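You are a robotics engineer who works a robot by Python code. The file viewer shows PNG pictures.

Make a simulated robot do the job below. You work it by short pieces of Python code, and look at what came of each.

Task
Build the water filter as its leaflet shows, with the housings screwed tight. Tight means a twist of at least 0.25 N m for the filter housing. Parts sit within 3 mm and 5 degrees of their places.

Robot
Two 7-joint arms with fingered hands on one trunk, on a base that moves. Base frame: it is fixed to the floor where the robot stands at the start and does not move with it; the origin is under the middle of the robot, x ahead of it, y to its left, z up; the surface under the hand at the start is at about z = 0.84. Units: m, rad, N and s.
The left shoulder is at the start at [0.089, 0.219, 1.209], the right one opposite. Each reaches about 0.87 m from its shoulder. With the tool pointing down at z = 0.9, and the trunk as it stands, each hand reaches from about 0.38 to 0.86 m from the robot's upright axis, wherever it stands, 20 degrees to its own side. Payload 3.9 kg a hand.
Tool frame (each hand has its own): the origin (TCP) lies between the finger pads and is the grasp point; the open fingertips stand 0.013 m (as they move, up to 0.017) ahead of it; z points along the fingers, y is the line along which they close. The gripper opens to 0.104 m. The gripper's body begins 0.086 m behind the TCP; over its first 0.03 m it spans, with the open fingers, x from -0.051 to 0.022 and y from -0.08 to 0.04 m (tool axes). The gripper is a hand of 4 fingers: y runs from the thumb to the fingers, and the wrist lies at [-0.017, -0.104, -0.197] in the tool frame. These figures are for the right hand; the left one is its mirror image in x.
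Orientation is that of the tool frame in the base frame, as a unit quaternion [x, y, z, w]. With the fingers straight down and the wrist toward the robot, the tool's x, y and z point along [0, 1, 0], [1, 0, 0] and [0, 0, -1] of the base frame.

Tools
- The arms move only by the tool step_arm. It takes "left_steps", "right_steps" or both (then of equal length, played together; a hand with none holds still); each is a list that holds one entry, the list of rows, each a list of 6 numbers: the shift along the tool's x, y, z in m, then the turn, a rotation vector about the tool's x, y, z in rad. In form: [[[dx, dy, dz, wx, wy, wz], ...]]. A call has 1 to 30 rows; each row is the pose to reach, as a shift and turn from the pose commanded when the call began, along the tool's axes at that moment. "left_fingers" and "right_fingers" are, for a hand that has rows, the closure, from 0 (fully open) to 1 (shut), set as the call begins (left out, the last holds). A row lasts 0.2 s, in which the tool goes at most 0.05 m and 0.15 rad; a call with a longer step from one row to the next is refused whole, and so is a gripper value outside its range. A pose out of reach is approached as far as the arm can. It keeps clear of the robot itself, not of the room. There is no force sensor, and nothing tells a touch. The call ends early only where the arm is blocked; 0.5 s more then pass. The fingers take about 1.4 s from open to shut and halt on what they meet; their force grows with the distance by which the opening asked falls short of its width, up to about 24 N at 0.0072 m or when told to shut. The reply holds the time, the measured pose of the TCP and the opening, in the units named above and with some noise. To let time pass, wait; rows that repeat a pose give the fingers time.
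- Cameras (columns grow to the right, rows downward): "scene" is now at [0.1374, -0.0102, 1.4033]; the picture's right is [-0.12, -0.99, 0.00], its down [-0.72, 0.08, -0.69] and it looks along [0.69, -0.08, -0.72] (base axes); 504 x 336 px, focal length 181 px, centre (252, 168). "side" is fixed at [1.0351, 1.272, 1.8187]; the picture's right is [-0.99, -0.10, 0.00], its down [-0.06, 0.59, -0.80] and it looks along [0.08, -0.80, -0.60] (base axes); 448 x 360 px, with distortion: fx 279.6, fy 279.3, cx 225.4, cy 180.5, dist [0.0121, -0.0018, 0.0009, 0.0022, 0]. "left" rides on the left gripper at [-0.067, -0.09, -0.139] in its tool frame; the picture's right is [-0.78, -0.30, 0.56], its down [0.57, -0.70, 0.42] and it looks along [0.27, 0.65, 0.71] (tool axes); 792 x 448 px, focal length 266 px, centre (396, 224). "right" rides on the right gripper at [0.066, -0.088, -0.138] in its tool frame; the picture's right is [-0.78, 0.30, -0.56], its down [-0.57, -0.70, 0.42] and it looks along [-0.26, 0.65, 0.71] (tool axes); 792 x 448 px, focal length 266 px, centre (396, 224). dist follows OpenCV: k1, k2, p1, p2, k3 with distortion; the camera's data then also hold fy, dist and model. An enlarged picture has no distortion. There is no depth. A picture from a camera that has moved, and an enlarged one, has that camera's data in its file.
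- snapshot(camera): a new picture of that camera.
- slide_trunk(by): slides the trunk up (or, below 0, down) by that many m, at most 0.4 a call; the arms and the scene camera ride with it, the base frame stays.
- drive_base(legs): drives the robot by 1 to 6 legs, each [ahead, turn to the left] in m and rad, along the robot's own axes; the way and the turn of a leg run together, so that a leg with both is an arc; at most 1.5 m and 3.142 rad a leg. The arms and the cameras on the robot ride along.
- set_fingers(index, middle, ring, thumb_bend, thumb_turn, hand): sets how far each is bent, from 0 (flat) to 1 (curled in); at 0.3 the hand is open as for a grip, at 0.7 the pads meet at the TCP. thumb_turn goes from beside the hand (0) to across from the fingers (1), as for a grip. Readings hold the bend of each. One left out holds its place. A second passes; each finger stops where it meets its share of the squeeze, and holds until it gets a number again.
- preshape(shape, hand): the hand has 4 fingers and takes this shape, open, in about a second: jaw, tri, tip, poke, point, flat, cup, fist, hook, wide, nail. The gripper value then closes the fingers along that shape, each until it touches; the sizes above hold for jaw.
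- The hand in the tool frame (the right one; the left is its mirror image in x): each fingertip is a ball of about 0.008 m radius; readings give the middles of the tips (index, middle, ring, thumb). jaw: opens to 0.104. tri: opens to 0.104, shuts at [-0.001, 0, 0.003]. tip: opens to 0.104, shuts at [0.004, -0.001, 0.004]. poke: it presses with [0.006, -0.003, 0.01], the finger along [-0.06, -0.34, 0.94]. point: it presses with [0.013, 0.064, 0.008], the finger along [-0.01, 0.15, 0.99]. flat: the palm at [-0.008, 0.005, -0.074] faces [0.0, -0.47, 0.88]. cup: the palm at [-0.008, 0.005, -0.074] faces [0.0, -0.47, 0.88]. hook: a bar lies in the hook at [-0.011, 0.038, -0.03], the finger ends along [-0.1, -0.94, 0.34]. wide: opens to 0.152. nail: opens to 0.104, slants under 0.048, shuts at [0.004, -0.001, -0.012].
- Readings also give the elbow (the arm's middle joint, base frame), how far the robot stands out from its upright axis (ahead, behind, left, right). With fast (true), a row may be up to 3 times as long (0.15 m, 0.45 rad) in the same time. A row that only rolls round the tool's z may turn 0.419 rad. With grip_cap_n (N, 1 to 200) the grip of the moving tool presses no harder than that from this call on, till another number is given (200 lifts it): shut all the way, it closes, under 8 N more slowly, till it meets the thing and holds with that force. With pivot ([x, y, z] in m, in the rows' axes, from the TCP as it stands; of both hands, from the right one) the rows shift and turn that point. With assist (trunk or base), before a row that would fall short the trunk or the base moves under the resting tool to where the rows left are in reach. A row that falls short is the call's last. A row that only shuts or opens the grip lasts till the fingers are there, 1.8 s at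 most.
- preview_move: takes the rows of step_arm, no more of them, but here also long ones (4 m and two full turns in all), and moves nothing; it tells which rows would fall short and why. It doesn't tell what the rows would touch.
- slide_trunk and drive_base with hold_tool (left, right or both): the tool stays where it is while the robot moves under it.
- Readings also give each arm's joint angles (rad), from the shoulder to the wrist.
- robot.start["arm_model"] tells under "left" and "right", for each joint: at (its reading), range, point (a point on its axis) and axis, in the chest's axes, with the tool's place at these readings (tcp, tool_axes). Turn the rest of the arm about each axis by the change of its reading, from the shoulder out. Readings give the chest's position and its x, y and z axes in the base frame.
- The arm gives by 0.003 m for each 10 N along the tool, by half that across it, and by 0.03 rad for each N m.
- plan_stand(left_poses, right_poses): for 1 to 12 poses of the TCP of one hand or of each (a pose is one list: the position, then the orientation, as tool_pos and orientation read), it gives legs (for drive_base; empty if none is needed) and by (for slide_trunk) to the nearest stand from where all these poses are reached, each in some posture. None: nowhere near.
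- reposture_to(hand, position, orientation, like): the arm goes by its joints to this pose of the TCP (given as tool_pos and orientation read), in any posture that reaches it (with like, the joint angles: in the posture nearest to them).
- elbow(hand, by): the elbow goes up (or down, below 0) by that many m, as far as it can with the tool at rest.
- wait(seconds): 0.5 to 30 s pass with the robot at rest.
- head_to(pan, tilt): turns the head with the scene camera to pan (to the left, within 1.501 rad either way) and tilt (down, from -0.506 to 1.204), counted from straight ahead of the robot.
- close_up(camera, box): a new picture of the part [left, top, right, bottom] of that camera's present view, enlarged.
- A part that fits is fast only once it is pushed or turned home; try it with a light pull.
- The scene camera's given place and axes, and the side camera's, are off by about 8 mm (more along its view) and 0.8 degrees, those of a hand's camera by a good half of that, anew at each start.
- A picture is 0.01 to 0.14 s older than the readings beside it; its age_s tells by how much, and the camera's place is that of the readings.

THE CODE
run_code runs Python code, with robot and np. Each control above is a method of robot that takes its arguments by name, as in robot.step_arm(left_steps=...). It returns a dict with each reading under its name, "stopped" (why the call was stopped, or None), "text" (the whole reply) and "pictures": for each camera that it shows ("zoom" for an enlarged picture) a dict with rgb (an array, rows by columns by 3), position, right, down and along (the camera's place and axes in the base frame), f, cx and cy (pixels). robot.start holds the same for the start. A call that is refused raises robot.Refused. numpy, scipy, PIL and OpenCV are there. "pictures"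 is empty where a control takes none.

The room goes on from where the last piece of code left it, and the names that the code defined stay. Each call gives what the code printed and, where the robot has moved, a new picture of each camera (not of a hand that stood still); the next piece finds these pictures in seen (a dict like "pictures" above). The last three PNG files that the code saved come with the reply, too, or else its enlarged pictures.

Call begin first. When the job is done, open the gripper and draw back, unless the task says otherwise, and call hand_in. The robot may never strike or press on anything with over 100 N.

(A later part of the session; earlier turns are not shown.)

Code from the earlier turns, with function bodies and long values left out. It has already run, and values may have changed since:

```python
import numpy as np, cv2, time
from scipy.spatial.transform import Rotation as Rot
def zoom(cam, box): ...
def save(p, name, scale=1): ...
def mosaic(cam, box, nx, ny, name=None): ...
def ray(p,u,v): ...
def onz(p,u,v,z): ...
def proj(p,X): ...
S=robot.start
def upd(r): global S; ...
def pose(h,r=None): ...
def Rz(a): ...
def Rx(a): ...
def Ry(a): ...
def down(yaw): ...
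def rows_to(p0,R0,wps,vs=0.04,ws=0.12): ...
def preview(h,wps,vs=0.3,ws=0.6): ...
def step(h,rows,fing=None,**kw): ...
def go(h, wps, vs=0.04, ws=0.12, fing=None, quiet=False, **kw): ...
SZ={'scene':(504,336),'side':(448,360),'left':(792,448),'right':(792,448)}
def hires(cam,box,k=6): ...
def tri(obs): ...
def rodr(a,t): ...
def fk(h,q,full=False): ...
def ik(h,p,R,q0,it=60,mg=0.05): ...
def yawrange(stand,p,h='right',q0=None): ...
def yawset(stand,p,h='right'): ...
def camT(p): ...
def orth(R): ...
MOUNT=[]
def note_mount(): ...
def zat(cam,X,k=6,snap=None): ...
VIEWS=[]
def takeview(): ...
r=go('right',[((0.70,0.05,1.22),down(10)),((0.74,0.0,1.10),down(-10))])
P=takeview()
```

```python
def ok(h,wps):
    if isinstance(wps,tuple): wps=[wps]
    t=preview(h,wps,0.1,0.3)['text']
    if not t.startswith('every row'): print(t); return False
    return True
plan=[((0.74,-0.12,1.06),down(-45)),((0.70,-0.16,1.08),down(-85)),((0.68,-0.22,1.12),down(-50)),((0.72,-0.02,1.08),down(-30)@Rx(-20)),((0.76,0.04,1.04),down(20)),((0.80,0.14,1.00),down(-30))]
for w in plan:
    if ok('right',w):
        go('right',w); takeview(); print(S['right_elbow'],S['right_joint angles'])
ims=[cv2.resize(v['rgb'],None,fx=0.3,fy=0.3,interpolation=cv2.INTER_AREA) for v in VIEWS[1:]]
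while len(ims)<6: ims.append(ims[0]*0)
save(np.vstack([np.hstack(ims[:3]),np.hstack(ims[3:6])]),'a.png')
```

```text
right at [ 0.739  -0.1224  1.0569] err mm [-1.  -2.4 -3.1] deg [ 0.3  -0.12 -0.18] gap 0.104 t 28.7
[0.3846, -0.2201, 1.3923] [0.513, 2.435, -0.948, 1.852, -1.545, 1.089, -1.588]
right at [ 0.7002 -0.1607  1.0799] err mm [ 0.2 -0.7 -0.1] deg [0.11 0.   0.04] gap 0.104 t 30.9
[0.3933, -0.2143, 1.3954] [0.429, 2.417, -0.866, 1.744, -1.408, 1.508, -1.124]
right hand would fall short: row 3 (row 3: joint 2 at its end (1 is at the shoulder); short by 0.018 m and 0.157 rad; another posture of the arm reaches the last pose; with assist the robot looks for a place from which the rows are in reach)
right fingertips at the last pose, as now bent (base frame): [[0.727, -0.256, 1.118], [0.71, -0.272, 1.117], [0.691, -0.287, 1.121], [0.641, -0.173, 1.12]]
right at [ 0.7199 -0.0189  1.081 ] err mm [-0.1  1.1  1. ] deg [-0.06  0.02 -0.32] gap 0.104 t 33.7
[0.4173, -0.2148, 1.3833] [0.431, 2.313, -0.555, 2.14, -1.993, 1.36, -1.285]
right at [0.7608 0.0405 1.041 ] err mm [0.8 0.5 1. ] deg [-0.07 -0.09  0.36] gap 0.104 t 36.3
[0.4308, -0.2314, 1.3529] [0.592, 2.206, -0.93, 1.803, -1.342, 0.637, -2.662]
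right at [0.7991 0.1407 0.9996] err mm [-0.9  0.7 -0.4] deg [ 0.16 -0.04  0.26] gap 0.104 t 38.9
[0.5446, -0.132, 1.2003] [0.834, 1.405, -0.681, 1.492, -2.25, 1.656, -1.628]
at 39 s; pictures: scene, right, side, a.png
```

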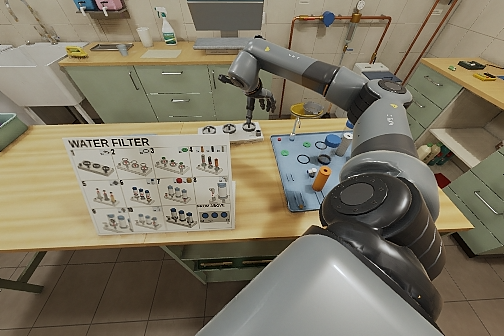

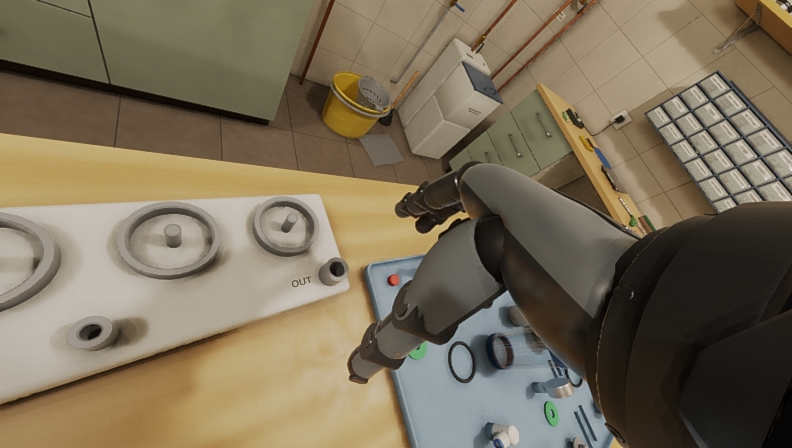

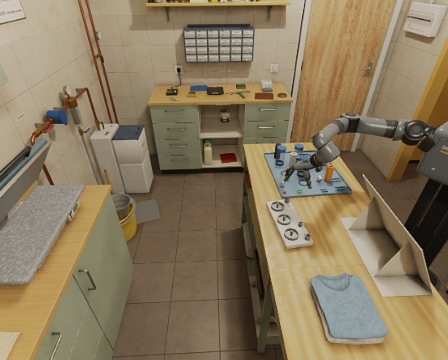

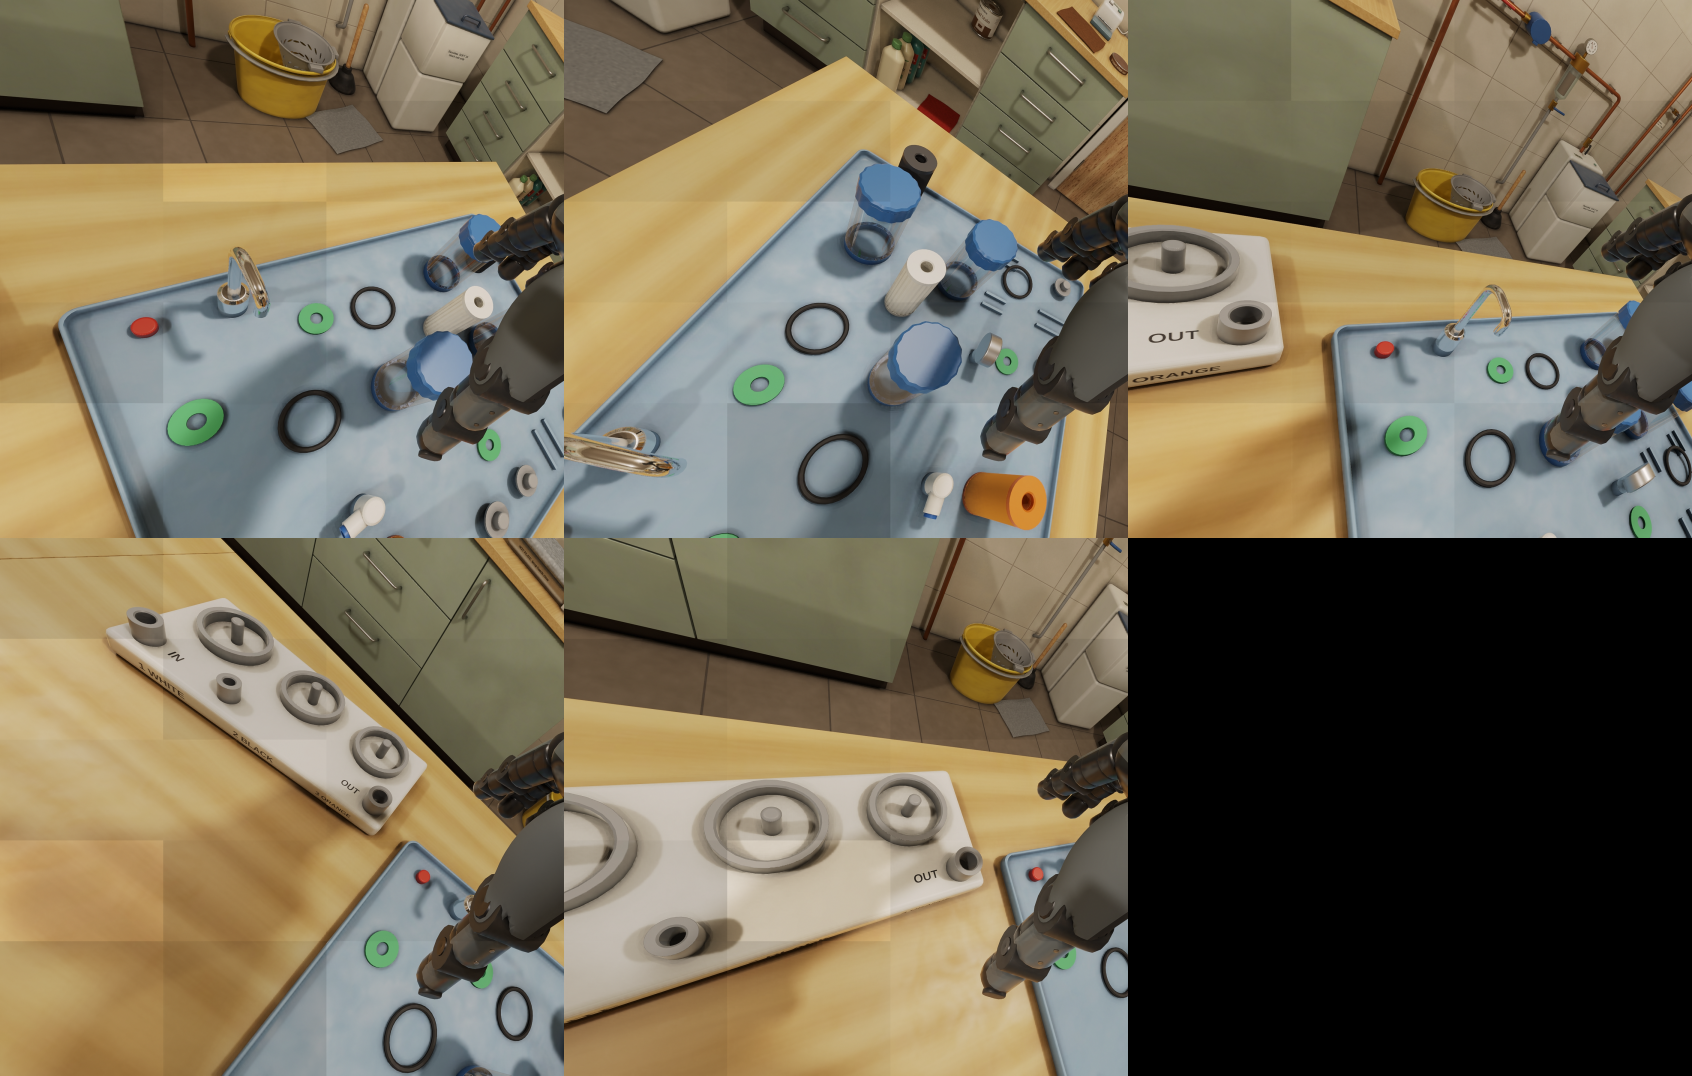

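```python
from scipy.optimize import least_squares
from scipy import ndimage as ndi
CAL={'right':np.zeros(6),'left':np.zeros(6)}
def cal(p,x=None):
    x=CAL[p.get('cam','right')] if x is None else x
    c,C=camT(p); C=orth(C)
    C2=C@cv2.Rodrigues(np.array(x[3:6],float))[0]
    q=dict(p); q['position']=c+C@x[:3]; q['right'],q['down'],q['along']=C2.T; return q
def rays(p,uv):
    uv=np.asarray(uv,float)
    d=np.array(p['along'])+np.outer((uv[:,0]-p['cx'])/p['f'],p['right'])+np.outer((uv[:,1]-p['cy'])/p['f'],p['down'])
    return np.array(p['position']),d/np.linalg.norm(d,axis=1)[:,None]
def res_cyl(o,d,c,r,z0,z1):
    a=o+d*((z0-o[2])/d[:,2])[:,None]; b=o+d*((z1-o[2])/d[:,2])[:,None]
    a=a[:,:2]-c[:2]; b=b[:,:2]-c[:2]; e=b-a
    t=np.clip(-(a*e).sum(1)/np.maximum((e*e).sum(1),1e-14),0,1)
    return np.linalg.norm(a+e*t[:,None],axis=1)-r
def res_torus(o,d,c,R,r):
    P=o+d*((c[2]-o[2])/d[:,2])[:,None]-c
    th=np.arctan2(P[:,1],P[:,0])
    for i in range(6):
        Q=c+R*np.stack([np.cos(th),np.sin(th),0*th],1)
        P=o+d*((Q-o)*d).sum(1)[:,None]-c
        th=np.arctan2(P[:,1],P[:,0])
    Q=R*np.stack([np.cos(th),np.sin(th),0*th],1)
    return np.linalg.norm(P-Q,axis=1)-r
def masks(im):
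    f=cv2.GaussianBlur(im,(0,0),0.8).astype(float)+1
    R,G,B=f[...,0],f[...,1],f[...,2]
    return {'g':(G/B>1.22)&(G/R>1.35),'r':(R/G>1.6)&(R/B>1.6),'o':(B<62)&(np.abs(R-B)<22)}
def contour_near(p,kind,X,rad):
    uv=proj(p,X)[0]; dist=np.linalg.norm(np.array(X)-p['position'])
    H,W=p['rgb'].shape[:2]
    if not(0<uv[0]<W and 0<uv[1]<H): return None
    m=masks(p['rgb'])[kind].astype(np.uint8)
    cs,hi=cv2.findContours(m,cv2.RETR_CCOMP,cv2.CHAIN_APPROX_NONE)
    best=None
    for c,h in zip(cs,hi[0]):
        if h[3]>=0 or len(c)<30: continue
        c=c[:,0].astype(float)
        o,d=rays(p,c+0.5); Q=o+d*((X[2]-o[2])/d[:,2])[:,None]
        cen=(Q.max(0)+Q.min(0))/2; rr=np.linalg.norm(Q-cen,axis=1)
        if np.linalg.norm(cen-X)<0.02 and abs(rr.mean()-rad)<0.25*rad+0.001 and rr.std()<0.06*rad+0.0006 and c[:,0].min()>1 and c[:,1].min()>1 and c[:,0].max()<W-2 and c[:,1].max()<H-2:
            best=(c+0.5)[::max(1,len(c)//40)],cen,rr.mean()
    return best
INIT={'g1':(0.755,0.018),'g2':(0.82,-0.085),'g3':(0.62,-0.24),'red':(0.84,0.042),'o1':(0.724,-0.06),'o2':(0.82,-0.148)}
OBS=[]
for i,v in enumerate(VIEWS):
    for k,xy in INIT.items():
        b=contour_near(v,k[0],np.array([*xy,0.848]),{'g':0.016,'r':0.007,'o':0.026}[k[0]])
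        if b: OBS.append((i,k,b[0])); print(i,k,b[1],round(b[2],4))
```

```text
0 g1 [0.7608 0.0101 0.848 ] 0.0165
0 g2 [ 0.8251 -0.088   0.848 ] 0.0166
0 red [0.8435 0.0336 0.848 ] 0.0083
0 o1 [ 0.7323 -0.0657  0.848 ] 0.0256
1 g1 [0.7583 0.0039 0.848 ] 0.0165
1 g2 [ 0.8233 -0.0944  0.848 ] 0.0166
1 g3 [ 0.6342 -0.2467  0.848 ] 0.0162
1 red [0.841  0.0288 0.848 ] 0.0082
1 o1 [ 0.7302 -0.0732  0.848 ] 0.0261
1 o2 [ 0.8243 -0.1559  0.848 ] 0.0257
2 g2 [ 0.8192 -0.0983  0.848 ] 0.0164
2 g3 [ 0.6294 -0.2501  0.848 ] 0.0162
2 o1 [ 0.726  -0.0772  0.848 ] 0.0263
2 o2 [ 0.8203 -0.1598  0.848 ] 0.0257
3 g1 [0.7611 0.0077 0.848 ] 0.0168
3 g2 [ 0.8265 -0.0909  0.848 ] 0.017
3 red [0.8448 0.0316 0.848 ] 0.0088
3 o1 [ 0.7326 -0.0689  0.848 ] 0.0263
3 o2 [ 0.8273 -0.1526  0.848 ] 0.0261
4 g1 [0.762  0.0133 0.848 ] 0.0166
4 red [0.8451 0.0371 0.848 ] 0.0085
4 o1 [ 0.7337 -0.063   0.848 ] 0.026
4 o2 [ 0.8274 -0.1456  0.848 ] 0.0261
at 39 s; pictures: none, as the robot has not moved
```

```python
for v in VIEWS: print(v['f'],v['cx'],v['cy'])
keys=list(INIT)
def unpack(x):
    return x[:6],{k:x[6+2*i:8+2*i] for i,k in enumerate(keys)},x[18:]
def resid(x,split=False):
    m,xy,(zt,rg,hg,rr,hr,Ro,ro)=unpack(x); out=[]
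    for i,k,uv in OBS:
        o,d=rays(cal(VIEWS[i],m),uv)
        if k[0]=='g': e=res_cyl(o,d,xy[k],rg,zt,zt+hg)
        elif k[0]=='r': e=res_cyl(o,d,xy[k],rr,zt,zt+hr)
        else: e=res_torus(o,d,np.array([*xy[k],zt+ro]),Ro,ro)
        out.append(e*1000)
    if split: return out
    return np.concatenate(out+[m[:3]/0.005*0.3,m[3:]/0.008*0.3,[(ro-0.002)*3000]])
x0=np.r_[np.zeros(6),np.ravel([INIT[k] for k in keys]),0.846,0.016,0.003,0.007,0.008,0.024,0.002]
sol=least_squares(resid,x0,loss='soft_l1',f_scale=0.3,x_scale=0.001)
m,xy,pp=unpack(sol.x); print(m[:3]*1000,np.degrees(m[3:])); print(xy); print(pp)
for (i,k,uv),e in zip(OBS,resid(sol.x,True)): print(i,k,round(e.mean(),2),round(e.std(),2))
cov=np.linalg.inv(sol.jac.T@sol.jac)*0.2**2; print(np.sqrt(np.diag(cov))*1000)
print(np.mean([a for a,b in MOUNT],0),np.std([a for a,b in MOUNT],0))
```

```text
1064.8 1584 896
1064.8 1584 896
1064.8 1584 896
1064.8 1584 896
1064.8 1584 896
1064.8 1584 896
[ -0.0691  -6.097  -16.0035] [-0.2659  0.3152 -0.1174]
{'g1': array([0.7597, 0.0127]), 'g2': array([ 0.8273, -0.091 ]), 'g3': array([ 0.6275, -0.2523]), 'red': array([0.8455, 0.0382]), 'o1': array([ 0.7293, -0.0685]), 'o2': array([ 0.8284, -0.1571])}
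[0.8418 0.0172 0.0021 0.0075 0.0085 0.0274 0.0007]
0 g1 -0.09 0.21
0 g2 -0.13 0.31
0 red -0.12 0.65
0 o1 0.19 0.69
1 g1 0.14 0.28
1 g2 -0.0 0.17
1 g3 -0.44 1.39
1 red 0.03 0.23
1 o1 0.01 0.35
1 o2 -0.02 0.34
2 g2 -0.01 1.48
2 g3 -0.5 0.99
2 o1 0.51 0.99
2 o2 0.06 0.51
3 g1 0.15 0.28
3 g2 0.09 0.39
3 red 0.01 0.4
3 o1 -0.01 0.43
3 o2 -0.07 0.4
4 g1 0.11 0.25
4 red -0.04 0.55
4 o1 -0.09 0.25
4 o2 0.05 0.4
[0.2475 0.284  0.195  0.48   0.534  0.721  0.1295 0.1062 0.1693 0.1774 0.1668 0.1749 0.2197 0.1629 0.0876 0.0927 0.1666 0.1912 0.1285 0.0291 0.1242 0.0412
 0.2092 0.028  0.0196]
[ 0.0673 -0.0875 -0.1367] [0.0014 0.0007 0.0015]
at 39 s; pictures: none, as the robot has not moved
```

```python
for (a,b),v in zip(MOUNT,VIEWS):
    t,R=v['tool']; c,C=camT(v)
    tq,Rq=fk('right',v['q'])
    print(a, np.degrees(Rot.from_matrix(b@MOUNT[0][1].T).as_rotvec()), R.T@(c-t), t)
for nm,p,r in [('start',robot.start['pictures']['right'],robot.start)]:
    t,R=pose('right',r); print(R.T@(p['position']-t), R.T@camT(p)[1])
for i in range(4):
    r=upd(robot.wait(seconds=0.5)); p=robot.snapshot(camera='right')['pictures']['right']; t,R=pose('right'); print(t,p['position'],R.T@(p['position']-t))
```

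```text
[ 0.0654 -0.0871 -0.1338] [0. 0. 0.] [ 0.0654 -0.0871 -0.1338] [0.7416 0.002  1.1007]
[ 0.0684 -0.0882 -0.1382] [ 0.1868 -0.1231 -0.0996] [ 0.0684 -0.0882 -0.1382] [ 0.7388 -0.1221  1.0572]
[ 0.0683 -0.0881 -0.1363] [ 0.0126  0.0786 -0.0245] [ 0.0683 -0.0881 -0.1363] [ 0.7002 -0.1607  1.0799]
[ 0.069  -0.0869 -0.1369] [ 0.113  -0.0097 -0.1761] [ 0.069  -0.0869 -0.1369] [ 0.7199 -0.0193  1.0808]
[ 0.0656 -0.0864 -0.1371] [ 0.0587 -0.0562 -0.2132] [ 0.0656 -0.0864 -0.1371] [0.7604 0.0404 1.0403]
[ 0.067  -0.0883 -0.1381] [-0.014   0.0409 -0.0628] [ 0.067  -0.0883 -0.1381] [0.7998 0.1395 0.9985]
[ 0.0676 -0.0875 -0.1374] [[-0.7741 -0.5752 -0.2644]
 [ 0.2986 -0.7     0.6487]
 [-0.5583  0.4232  0.7135]]
[0.7998 0.1394 0.9985] [0.757  0.2411 1.137 ] [ 0.067  -0.0883 -0.1381]
[0.7999 0.1394 0.9985] [0.7571 0.2411 1.137 ] [ 0.067  -0.0883 -0.1381]
[0.7999 0.1394 0.9985] [0.757  0.2411 1.137 ] [ 0.0669 -0.0884 -0.1381]
[0.7998 0.1394 0.9985] [0.757  0.2411 1.137 ] [ 0.0672 -0.0882 -0.1381]
at 41 s; pictures: scene, side
```

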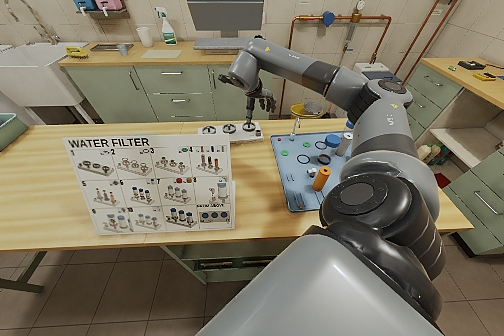

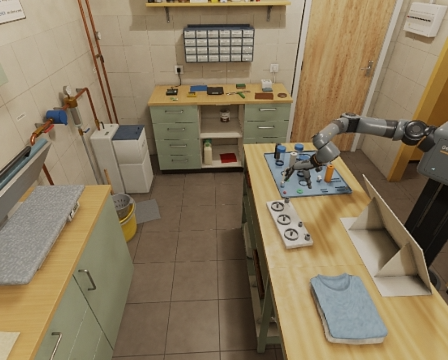

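```python
M0p=np.array([0.066,-0.088,-0.138]); M0R=orth(np.mean([b for a,b in MOUNT],0))
def viewB(v):
    t,R=v['tool']; q=dict(v); q['position']=t+R@M0p; q['right'],q['down'],q['along']=(R@M0R).T; return q
OBS=[o for o in OBS if not (o[1]=='g3')]
def mk(VS,fk_=False):
    def resid(x,split=False):
        m,xy,pp=unpack(x); zt,rg,hg,rr,hr,Ro,ro=pp[:7]; out=[]
        for i,k,uv in OBS:
            p=cal(VS[i],m)
            if fk_: p['f']=p['f']*(1+pp[7])
            o,d=rays(p,uv)
            if k[0]=='g': e=res_cyl(o,d,xy[k],rg,zt,zt+hg)
            elif k[0]=='r': e=res_cyl(o,d,xy[k],rr,zt,zt+hr)
            else: e=res_torus(o,d,np.array([*xy[k],zt+ro]),Ro,ro)
            out.append(e*1000)
        if split: return out
        return np.concatenate(out+[m[:3]/0.005*0.3,m[3:]/0.008*0.3,[(ro-0.002)*30000],(xy['g3']-INIT['g3'])])
    return resid
for nm,VS,ff in (('cam',VIEWS,False),('tcp',[viewB(v) for v in VIEWS],False),('cam+f',VIEWS,True),('tcp+f',[viewB(v) for v in VIEWS],True)):
    f=mk(VS,ff); sol=least_squares(f,np.r_[x0,0] if ff else x0,loss='soft_l1',f_scale=0.3,x_scale=0.001)
    m,xy,pp=unpack(sol.x); print(nm,sol.cost,m[:3]*1000,np.degrees(m[3:]),pp)
    print([(i,k,round(float(e.std()),2)) for (i,k,uv),e in zip(OBS,f(sol.x,True))])
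im=VIEWS[2]['rgb'].copy()
for i,k,uv in OBS:
    if i==2:
        for u,v in uv: cv2.circle(im,(int(u),int(v)),2,(255,0,0),-1)
save(im[900:1750,450:1250],'a.png')
```

```text
cam 74.28982522165765 [ -0.1331  -6.5315 -16.141 ] [-0.2764  0.2694 -0.23  ] [0.8424 0.0172 0.0021 0.0075 0.0082 0.0274 0.0007]
[(0, 'g1', 0.19), (0, 'g2', 0.31), (0, 'red', 0.62), (0, 'o1', 0.73), (1, 'g1', 0.23), (1, 'g2', 0.16), (1, 'red', 0.18), (1, 'o1', 0.33), (1, 'o2', 0.31), (2, 'g2', 1.55), (2, 'o1', 0.94), (2, 'o2', 0.61), (3, 'g1', 0.29), (3, 'g2', 0.34), (3, 'red', 0.39), (3, 'o1', 0.45), (3, 'o2', 0.35), (4, 'g1', 0.29), (4, 'red', 0.57), (4, 'o1', 0.24), (4, 'o2', 0.39)]
tcp 58.82244881223221 [-4.0637  1.9231 -8.1699] [-0.7257  0.8024  0.7226] [0.8405 0.0168 0.0021 0.0077 0.0061 0.0268 0.0006]
[(0, 'g1', 0.49), (0, 'g2', 0.2), (0, 'red', 0.66), (0, 'o1', 0.54), (1, 'g1', 0.68), (1, 'g2', 0.61), (1, 'red', 0.18), (1, 'o1', 0.52), (1, 'o2', 0.32), (2, 'g2', 0.47), (2, 'o1', 0.41), (2, 'o2', 0.32), (3, 'g1', 0.13), (3, 'g2', 0.22), (3, 'red', 0.24), (3, 'o1', 0.27), (3, 'o2', 0.23), (4, 'g1', 0.3), (4, 'red', 0.33), (4, 'o1', 0.28), (4, 'o2', 0.4)]
cam+f 73.95318037820883 [  0.7664  -6.4578 -15.1553] [-0.2085  0.2847 -0.0994] [ 0.842   0.0173  0.0022  0.0075  0.0084  0.0276  0.0007 -0.0061]
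[(0, 'g1', 0.16), (0, 'g2', 0.31), (0, 'red', 0.56), (0, 'o1', 0.72), (1, 'g1', 0.23), (1, 'g2', 0.22), (1, 'red', 0.18), (1, 'o1', 0.34), (1, 'o2', 0.32), (2, 'g2', 1.57), (2, 'o1', 0.87), (2, 'o2', 0.65), (3, 'g1', 0.24), (3, 'g2', 0.33), (3, 'red', 0.41), (3, 'o1', 0.41), (3, 'o2', 0.34), (4, 'g1', 0.31), (4, 'red', 0.6), (4, 'o1', 0.26), (4, 'o2', 0.41)]
tcp+f 51.706469423257545 [ -8.2587   0.501  -11.7266] [-1.0923  0.7306 -0.0605] [0.8413 0.0166 0.0022 0.0074 0.0066 0.0267 0.0006 0.0248]
[(0, 'g1', 0.26), (0, 'g2', 0.28), (0, 'red', 0.38), (0, 'o1', 0.53), (1, 'g1', 0.48), (1, 'g2', 0.47), (1, 'red', 0.13), (1, 'o1', 0.55), (1, 'o2', 0.31), (2, 'g2', 0.43), (2, 'o1', 0.4), (2, 'o2', 0.49), (3, 'g1', 0.22), (3, 'g2', 0.33), (3, 'red', 0.24), (3, 'o1', 0.29), (3, 'o2', 0.31), (4, 'g1', 0.27), (4, 'red', 0.19), (4, 'o1', 0.29), (4, 'o2', 0.22)]
at 41 s; pictures: a.png
```

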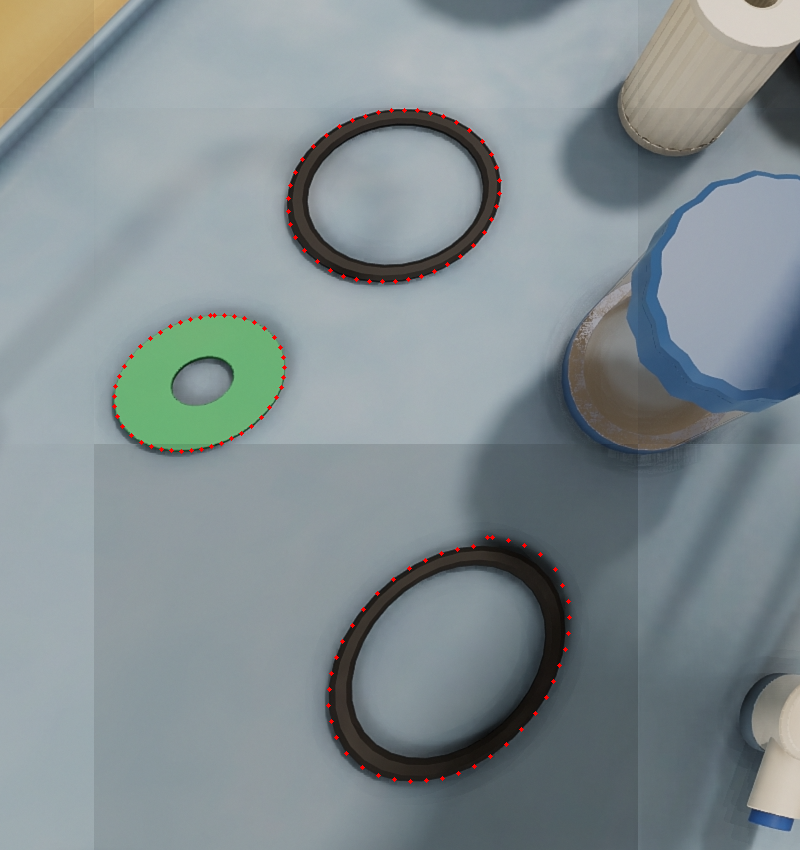

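```python
sift=cv2.SIFT_create(nfeatures=6000,contrastThreshold=0.012)
def handmask(p):
    H,W=p['rgb'].shape[:2]; k=p['f']/266.2
    poly=np.array([[388,200],[420,172],[470,150],[560,170],[792,190],[792,448],[590,448],[500,310],[365,395],[340,380],[345,340],[395,280],[425,245]],float)
    poly=(poly-[396,224])*k+[p['cx'],p['cy']]
    m=np.full((H,W),255,np.uint8); cv2.fillPoly(m,[poly.astype(np.int32)],0); return m
FE=[]
for v in VIEWS:
    g=cv2.cvtColor(v['rgb'],cv2.COLOR_RGB2GRAY)
    kp,de=sift.detectAndCompute(g,handmask(v)); FE.append((np.array([k.pt for k in kp])+0.5,de,np.array([k.size for k in kp])))
    print(len(kp))
bf=cv2.BFMatcher()
MT={}
for i in range(len(VIEWS)):
    for j in range(i+1,len(VIEWS)):
        ms=[a for a,b in bf.knnMatch(FE[i][1],FE[j][1],k=2) if a.distance<0.75*b.distance and FE[i][2][a.queryIdx]<14]
        a=FE[i][0][[m.queryIdx for m in ms]]; b=FE[j][0][[m.trainIdx for m in ms]]
        if len(ms)<8: continue
        o1,d1=rays(VIEWS[i],a); o2,d2=rays(VIEWS[j],b)
        n=np.cross(o2-o1,d1); n/=np.linalg.norm(n,axis=1)[:,None]
        good=np.abs((n*d2).sum(1))<0.04
        a,b=a[good],b[good]
        if len(a)<10: continue
        K=np.array([[VIEWS[i]['f'],0,VIEWS[i]['cx']],[0,VIEWS[i]['f'],VIEWS[i]['cy']],[0,0,1]])
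        E,inl=cv2.findEssentialMat(a,b,K,cv2.RANSAC,0.999,1.0); inl=inl.ravel()>0
        MT[i,j]=(a[inl],b[inl]); print(i,j,len(ms),good.sum(),inl.sum())
```

```text
2707
3104
4415
3727
2053
2295
0 1 249 120 85
0 3 281 184 130
0 4 148 55 37
0 5 237 134 94
1 2 143 70 32
1 3 216 125 86
1 4 96 11 7
1 5 183 109 82
2 4 131 10 8
2 5 147 31 18
3 4 126 23 11
3 5 246 133 89
4 5 90 26 17
at 41 s; pictures: none, as the robot has not moved
```

```python
def planeview(p,c,ex,ey,size,res):
    """picture of plane through c: image right=ex, image down=ey"""
    w,h=(size,size) if np.isscalar(size) else size
    nx,ny=int(round(w/res)),int(round(h/res))
    gx,gy=np.meshgrid((np.arange(nx)+0.5-nx/2)*res,(np.arange(ny)+0.5-ny/2)*res)
    X=np.array(c)+gx[...,None]*np.array(ex)+gy[...,None]*np.array(ey)
    uv=proj(p,X.reshape(-1,3)).reshape(ny,nx,2).astype(np.float32)-0.5
    return cv2.remap(p['rgb'],uv[...,0],uv[...,1],cv2.INTER_CUBIC)
def topview(p,c,size=0.1,res=0.0002,grid=0.01,circ=()):
    im=planeview(p,c,(0,-1,0),(-1,0,0),size,res); ny,nx=im.shape[:2]
    im=np.ascontiguousarray(im)
    if grid:
        for k in range(-30,31):
            u=int(round(nx/2+k*grid/res)); v=int(round(ny/2+k*grid/res)); L=14 if k==0 else 6
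            cv2.line(im,(u,0),(u,L),(255,0,0)); cv2.line(im,(0,v),(L,v),(255,0,0))
        cv2.drawMarker(im,(nx//2,ny//2),(255,0,0),cv2.MARKER_CROSS,12,1)
    for r in circ:
        for a in np.arange(0,360,6):
            cv2.circle(im,(int(nx/2+r/res*np.cos(np.radians(a))),int(ny/2+r/res*np.sin(np.radians(a)))),1,(255,0,255),-1)
    return im
CAL['right']=np.r_[[-0.002,-0.002,-0.011],np.radians([-0.5,0.5,0.2])]
VC=[cal(v) for v in VIEWS]
G={}
G['s2']=tri([(VC[0],303/.7,411/.7),(VC[5],(765-564)/.3,(826-538)/.3),(VC[4],312/.3,(695-538)/.3)])
G['s3']=tri([(VC[0],583/.7,479/.7),(VC[5],(906-564)/.3,(809-538)/.3),(VC[4],381/.3,(750-538)/.3)])
G['out']=tri([(VC[0],642/.7,597/.7),(VC[5],(967-564)/.3,(861-538)/.3),(VC[4],381/.3,(797-538)/.3)])
G['gp']=tri([(VC[0],33/.7,483/.7),(VC[5],(674-564)/.3,(937-538)/.3),(VC[4],229/.3,(682-538)/.3)])
print(G)
ims=[topview(VC[i],[0.84,0.26,0.877],(0.34,0.2),0.0003) for i in (0,4,5)]
save(np.vstack(ims[1:]),'a.png')
```

```text
{'s2': (array([0.8634, 0.2777, 0.874 ]), [np.float64(0.001188857309599833), np.float64(0.002358873839142374), np.float64(0.0013975260075486725)]), 's3': (array([0.8902, 0.1856, 0.8746]), [np.float64(0.0013205215932459687), np.float64(0.002417334528607508), np.float64(0.0011850603070931083)]), 'out': (array([0.8406, 0.1351, 0.8858]), [np.float64(0.00034431887395513854), np.float64(0.0018854492499013743), np.float64(0.0015516293073956622)]), 'gp': (array([0.7908, 0.3016, 0.8883]), [np.float64(0.00140368768413446), np.float64(0.0017325168319779728), np.float64(0.000519587667663141)])}
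at 41 s; pictures: a.png
```

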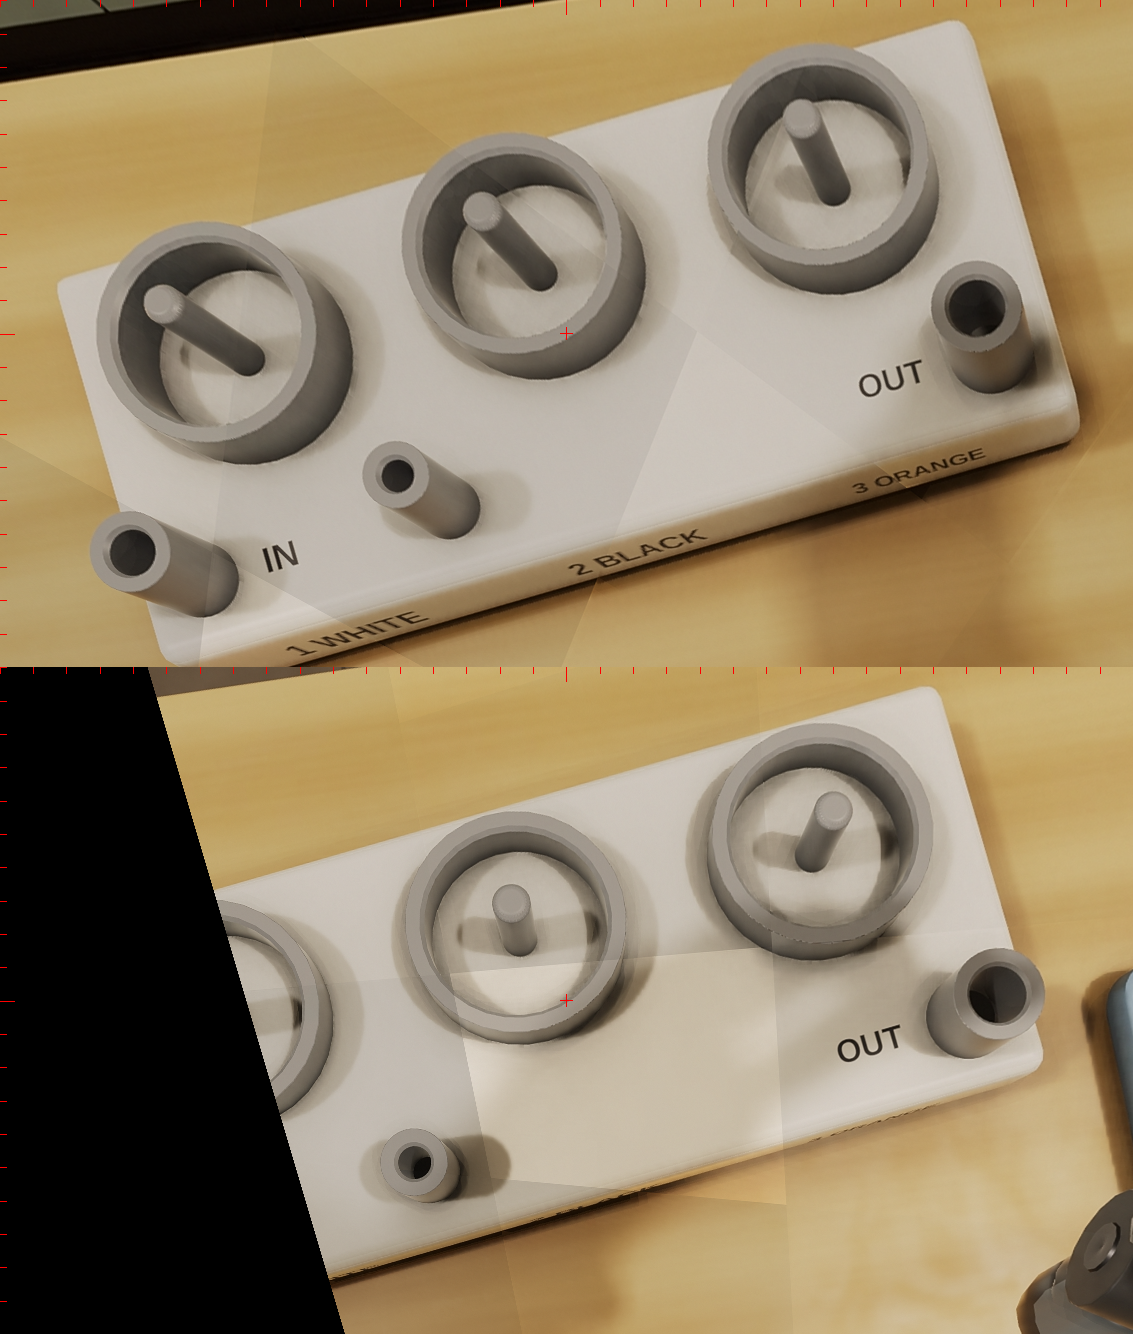

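```python
def armpts(h='right',r=None):
    r=r or S
    t,Rt,pts,axs=fk(h,r[h+'_joint angles'],True)
    C=np.array(r['chest axes']).T; c=np.array(r['chest position'])
    return (C@pts.T).T+c
LEAF=np.array([[0.535,0.198,1.105]])+np.linspace(0,1,15)[:,None]*np.array([[-0.062,0.42,0]])
LEAF=np.vstack([LEAF,np.array([[0.535,0.198,1.105]])+np.linspace(0,1,10)[:,None]*np.array([[-0.14,-0.022,-0.26]])])
def segd(a,b,P):
    e=b-a; t=np.clip((P-a)@e/(e@e),0,1); return np.linalg.norm(a+t[:,None]*e-P,axis=1).min()
def clear():
    p=armpts(); d=min(segd(p[1],p[3],LEAF),segd(p[3],p[5],LEAF))
    return 'elbow %s leaf %.3f q %s'%(p[3].round(3),d,S['right_joint angles'])
for w in [((0.82,0.22,0.99),down(-10)),((0.81,0.29,1.0),down(15)),((0.84,0.12,0.99),down(15))]:
    if ok('right',w):
        go('right',w); takeview(); print(clear())
```

```text
right at [0.8199 0.2208 0.9915] err mm [-0.1  0.8  1.5] deg [-0.59 -0.19 -0.23] gap 0.104 t 42.5
elbow [ 0.56  -0.082  1.183] leaf 0.169 q [0.946, 1.236, -0.733, 1.332, -2.309, 1.478, -1.929]
right at [0.8091 0.2901 1.0002] err mm [-0.9  0.1  0.2] deg [0.14 0.18 0.37] gap 0.104 t 44.1
elbow [ 0.563 -0.062  1.177] leaf 0.163 q [0.981, 1.166, -0.726, 1.264, -2.199, 1.257, -2.33]
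right at [0.8383 0.1173 0.9896] err mm [-1.7 -2.7 -0.4] deg [ 0.23  0.11 -0.05] gap 0.104 t 46.1
elbow [ 0.523 -0.184  1.222] leaf 0.253 q [0.592, 1.609, -0.621, 1.417, -1.85, 0.983, -2.498]
at 47 s; pictures: scene, right, side, 289_zoom.png, 290_zoom.png, 291_zoom.png
```

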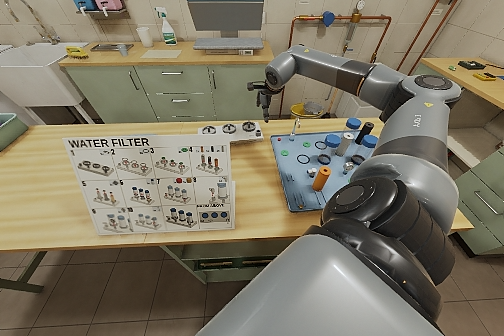

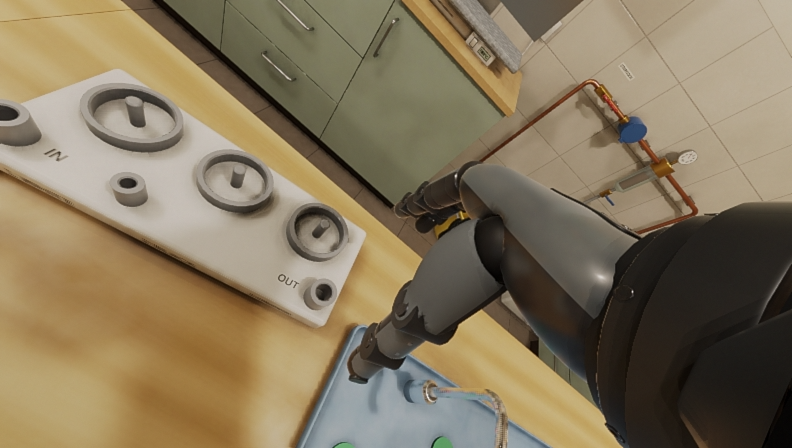

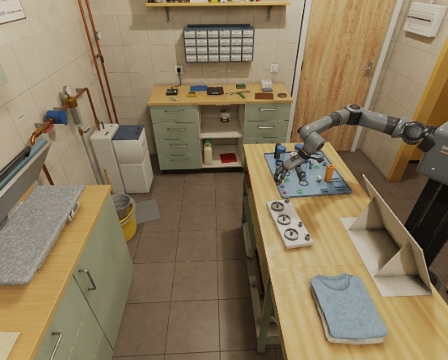

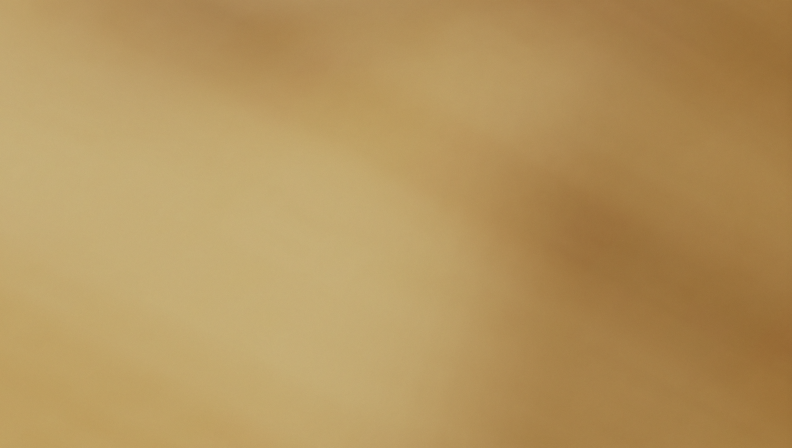

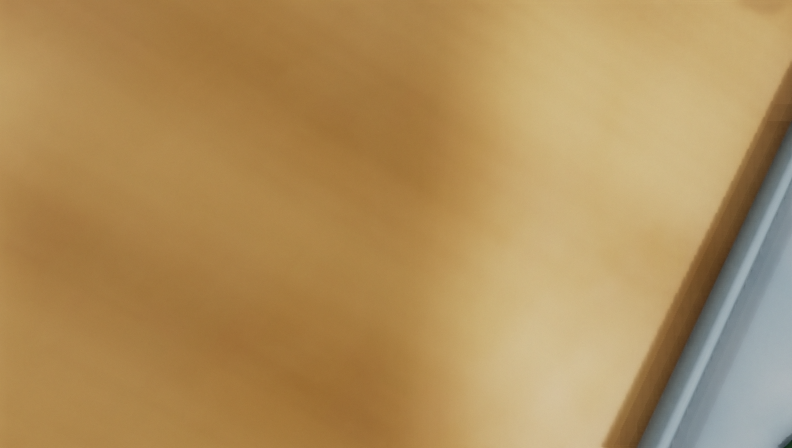

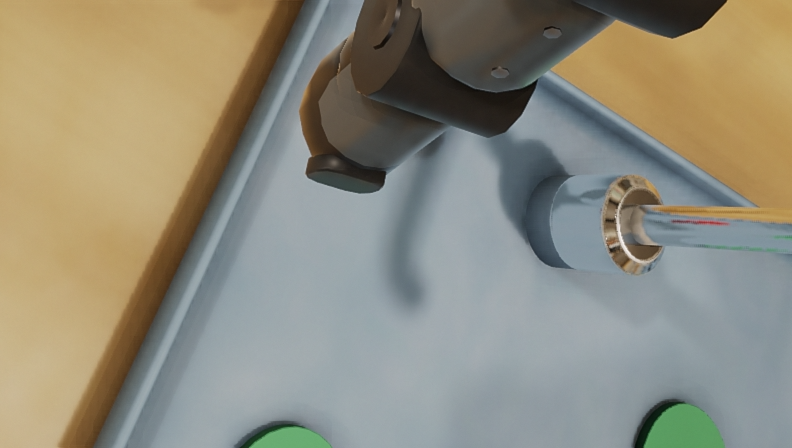

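```python
def edges(p,c,r,w,n=72,mask=None,minG=2.0,step=None,ang=None,N=(0,0,1),sig=None):
    """subpixel edge points near a circle (centre c, radius r, normal N); w = search half width (m)"""
    N=np.array(N,float); N/=np.linalg.norm(N); e1=np.cross([0,1,0],N); e1/=np.linalg.norm(e1); e2=np.cross(N,e1)
    th=np.radians(np.linspace(0,360,n,endpoint=False) if ang is None else np.linspace(ang[0],ang[1],n))
    dist=np.linalg.norm(np.array(c)-p['position']); px=dist/p['f']
    step=step or px*0.4
    m=int(np.ceil(w/step))+4; s=np.arange(-m,m+1)*step
    if 'f32' not in p: p['f32']=cv2.GaussianBlur(np.sqrt(p['rgb'].astype(np.float32)*255),(0,0),0.7)
    acc=0
    for dt in (-1.5,0,1.5):
        t=th+dt*px/r
        U=np.outer(np.cos(t),e1)+np.outer(np.sin(t),e2)
        X=np.array(c)+U[:,None,:]*(r+s)[None,:,None]
        uv=proj(p,X.reshape(-1,3)).reshape(len(th),-1,2).astype(np.float32)
        acc=acc+cv2.remap(p['f32'],uv[...,0]-0.5,uv[...,1]-0.5,cv2.INTER_LINEAR)/3
        if dt==0: uv0=uv
    g=np.linalg.norm(acc[:,4:]-acc[:,:-4],axis=2); ss=s[2:-2]
    g=ndi.gaussian_filter1d(g,1.0,axis=1)
    wt=np.exp(-0.5*(ss/(sig or w))**2)*(np.abs(ss)<=w)
    H,W=p['rgb'].shape[:2]; out=[]
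    for i in range(len(th)):
        u=uv0[i]
        if u[:,0].min()<2 or u[:,1].min()<2 or u[:,0].max()>W-3 or u[:,1].max()>H-3: continue
        if mask is not None and not mask[int(u[m,1]),int(u[m,0])]: continue
        gi=g[i]; pk=np.r_[False,(gi[1:-1]>gi[:-2])&(gi[1:-1]>=gi[2:]),False]
        sc_=gi*wt*pk; j=int(np.argmax(sc_))
        if sc_[j]<=0 or gi[j]<minG: continue
        dj=0.5*(gi[j-1]-gi[j+1])/(gi[j-1]-2*gi[j]+gi[j+1]-1e-9)
        jj=j+2+dj; j0=int(np.floor(jj)); out.append(u[j0]*(1-(jj-j0))+u[j0+1]*(jj-j0))
    return np.array(out).reshape(-1,2)
def res_circ(p,uv,c,r):
    o,d=rays(p,uv); Q=o+d*((c[2]-o[2])/d[:,2])[:,None]
    return np.linalg.norm(Q[:,:2]-np.array(c)[:2],axis=1)-r
def hough(p,c,r,rng=0.008,res=0.0003,mask=None):
    sz=2*(r+rng)+0.004
    im=planeview(p,c,(1,0,0),(0,1,0),sz,res).astype(np.float32)
    im=cv2.GaussianBlur(np.sqrt(im*255),(0,0),1.0)
    gx=cv2.Sobel(im,cv2.CV_32F,1,0)/8; gy=cv2.Sobel(im,cv2.CV_32F,0,1)/8
    n=im.shape[0]; k=int(rng/res); acc=np.zeros((2*k+1,2*k+1))
    for a in np.radians(np.arange(0,360,5)):
        g=np.minimum(np.linalg.norm(gx*np.cos(a)+gy*np.sin(a),axis=2),4)
        u=int(round(n/2-0.5+r/res*np.cos(a))); v=int(round(n/2-0.5+r/res*np.sin(a)))
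        acc+=g[v-k:v+k+1,u-k:u+k+1]
    j,i=np.unravel_index(acc.argmax(),acc.shape)
    return np.array(c)+np.array([(i-k)*res,(j-k)*res,0]),acc.max()/72
def fitcirc(p,c,r,ws=(0.0012,0.0006),freeR=True,mask=None,**kw):
    c=np.array(c,float)
    for w in ws:
        uv=edges(p,c,r,w,mask=mask,**kw)
        if len(uv)<12: return None
        f=lambda x: np.r_[res_circ(p,uv,[x[0],x[1],c[2]],x[2] if freeR else r)*1000,(x[2]-r)*100]
        s=least_squares(f,[c[0],c[1],r],loss='cauchy',f_scale=0.15,x_scale=0.001)
        c[:2]=s.x[:2]; r=s.x[2] if freeR else r
    e=f(s.x)[:-1]; good=np.abs(e)<0.3
    return c,r,uv[good],e[good].std()
CI={'s1':([0.8366,0.3693,0.8745],0.0325),'s2':([0.8634,0.2777,0.8745],0.0325),'s3':([0.8902,0.1856,0.8745],0.0325),
    'out':([0.8406,0.1351,0.886],0.0127),'gp':([0.7908,0.3016,0.887],0.0093),'in':([0.768,0.383,0.886],0.011),
    'g1':([0.7597,0.0127,0.844],0.0168),'g2':([0.8273,-0.091,0.844],0.0168),'g3':([0.6275,-0.2523,0.844],0.0168)}
VC=[cal(v) for v in VIEWS]; EO=[]
for i,v in enumerate(VC):
    mk_=handmask(v); H,W=v['rgb'].shape[:2]
    for k,(c,r) in CI.items():
        u=proj(v,c)[0]
        if not(20<u[0]<W-20 and 20<u[1]<H-20) or not mk_[int(u[1]),int(u[0])] or (np.array(c)-v['position'])@v['along']<0: continue
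        c1,sc_=hough(v,c,r,0.005)
        f=fitcirc(v,c1,r,mask=mk_)
        if f and len(f[2])>30:
            EO.append((i,k,f[2])); print(i,k,f[0],round(f[1]*1000,2),len(f[2]),round(f[3],3))
save(np.zeros((8,8,3)),'a.png')
```

```text
0 s2 [0.8668 0.2754 0.8745] 32.95 65 0.098
0 s3 [0.8932 0.1836 0.8745] 33.03 67 0.114
0 out [0.8407 0.1342 0.886 ] 13.16 69 0.093
0 gp [0.7922 0.3016 0.887 ] 9.63 47 0.088
0 g1 [0.7571 0.0106 0.844 ] 16.95 68 0.091
0 g2 [ 0.8227 -0.0917  0.844 ] 16.96 65 0.08
1 g1 [0.7574 0.011  0.844 ] 16.96 72 0.077
1 g2 [ 0.8235 -0.0917  0.844 ] 17.01 68 0.078
1 g3 [ 0.6257 -0.2486  0.844 ] 17.02 39 0.074
2 g2 [ 0.8234 -0.0931  0.844 ] 16.88 72 0.072
2 g3 [ 0.6265 -0.2487  0.844 ] 16.94 43 0.077
3 out [0.8427 0.1361 0.886 ] 13.29 70 0.094
3 g1 [0.7583 0.0117 0.844 ] 17.05 70 0.077
3 g2 [ 0.8243 -0.0909  0.844 ] 17.0 69 0.078
3 g3 [ 0.6266 -0.2476  0.844 ] 16.98 54 0.067
4 s3 [0.8855 0.1809 0.8745] 32.17 41 0.056
4 out [0.8423 0.1352 0.886 ] 13.22 70 0.105
4 gp [0.7928 0.3035 0.887 ] 9.73 69 0.093
4 in [0.7709 0.3817 0.886 ] 11.76 70 0.074
4 g1 [0.7582 0.0106 0.844 ] 17.06 71 0.084
5 s2 [0.86   0.2808 0.8745] 32.3 39 0.129
5 s3 [0.8854 0.1911 0.8745] 32.89 35 0.121
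5 out [0.839  0.1342 0.886 ] 13.26 66 0.11
5 gp [0.7889 0.2987 0.887 ] 9.33 31 0.149
6 s1 [0.8342 0.365  0.8745] 32.44 36 0.136
6 s2 [0.8598 0.2771 0.8745] 32.33 42 0.138
6 s3 [0.8871 0.1869 0.8745] 33.08 32 0.142
6 gp [0.7906 0.3045 0.887 ] 9.75 72 0.034
6 g1 [0.7561 0.0108 0.844 ] 17.0 62 0.073
7 s1 [0.8324 0.367  0.8745] 32.64 42 0.147
7 out [0.8385 0.1358 0.886 ] 13.25 71 0.084
7 gp [0.7895 0.305  0.887 ] 9.69 71 0.104
7 in [0.7632 0.3795 0.886 ] 11.42 41 0.152
8 s2 [0.8622 0.2759 0.8745] 32.77 38 0.138
8 s3 [0.8878 0.1864 0.8745] 32.82 36 0.148
8 out [0.8413 0.1379 0.886 ] 13.23 72 0.101
8 gp [0.7923 0.306  0.887 ] 9.67 72 0.112
at 47 s; pictures: a.png
```

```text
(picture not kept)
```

```python
ims=[topview(VC[i],CI[k][0],0.09,0.0002,circ=(0.033,)) for i,k in ((0,'s3'),(4,'s3'),(5,'s3'),(6,'s2'),(7,'s1'),(8,'s2'))]
save(np.vstack([np.hstack(ims[:3]),np.hstack(ims[3:])]),'a.png')
```

```text
at 47 s; pictures: a.png
```

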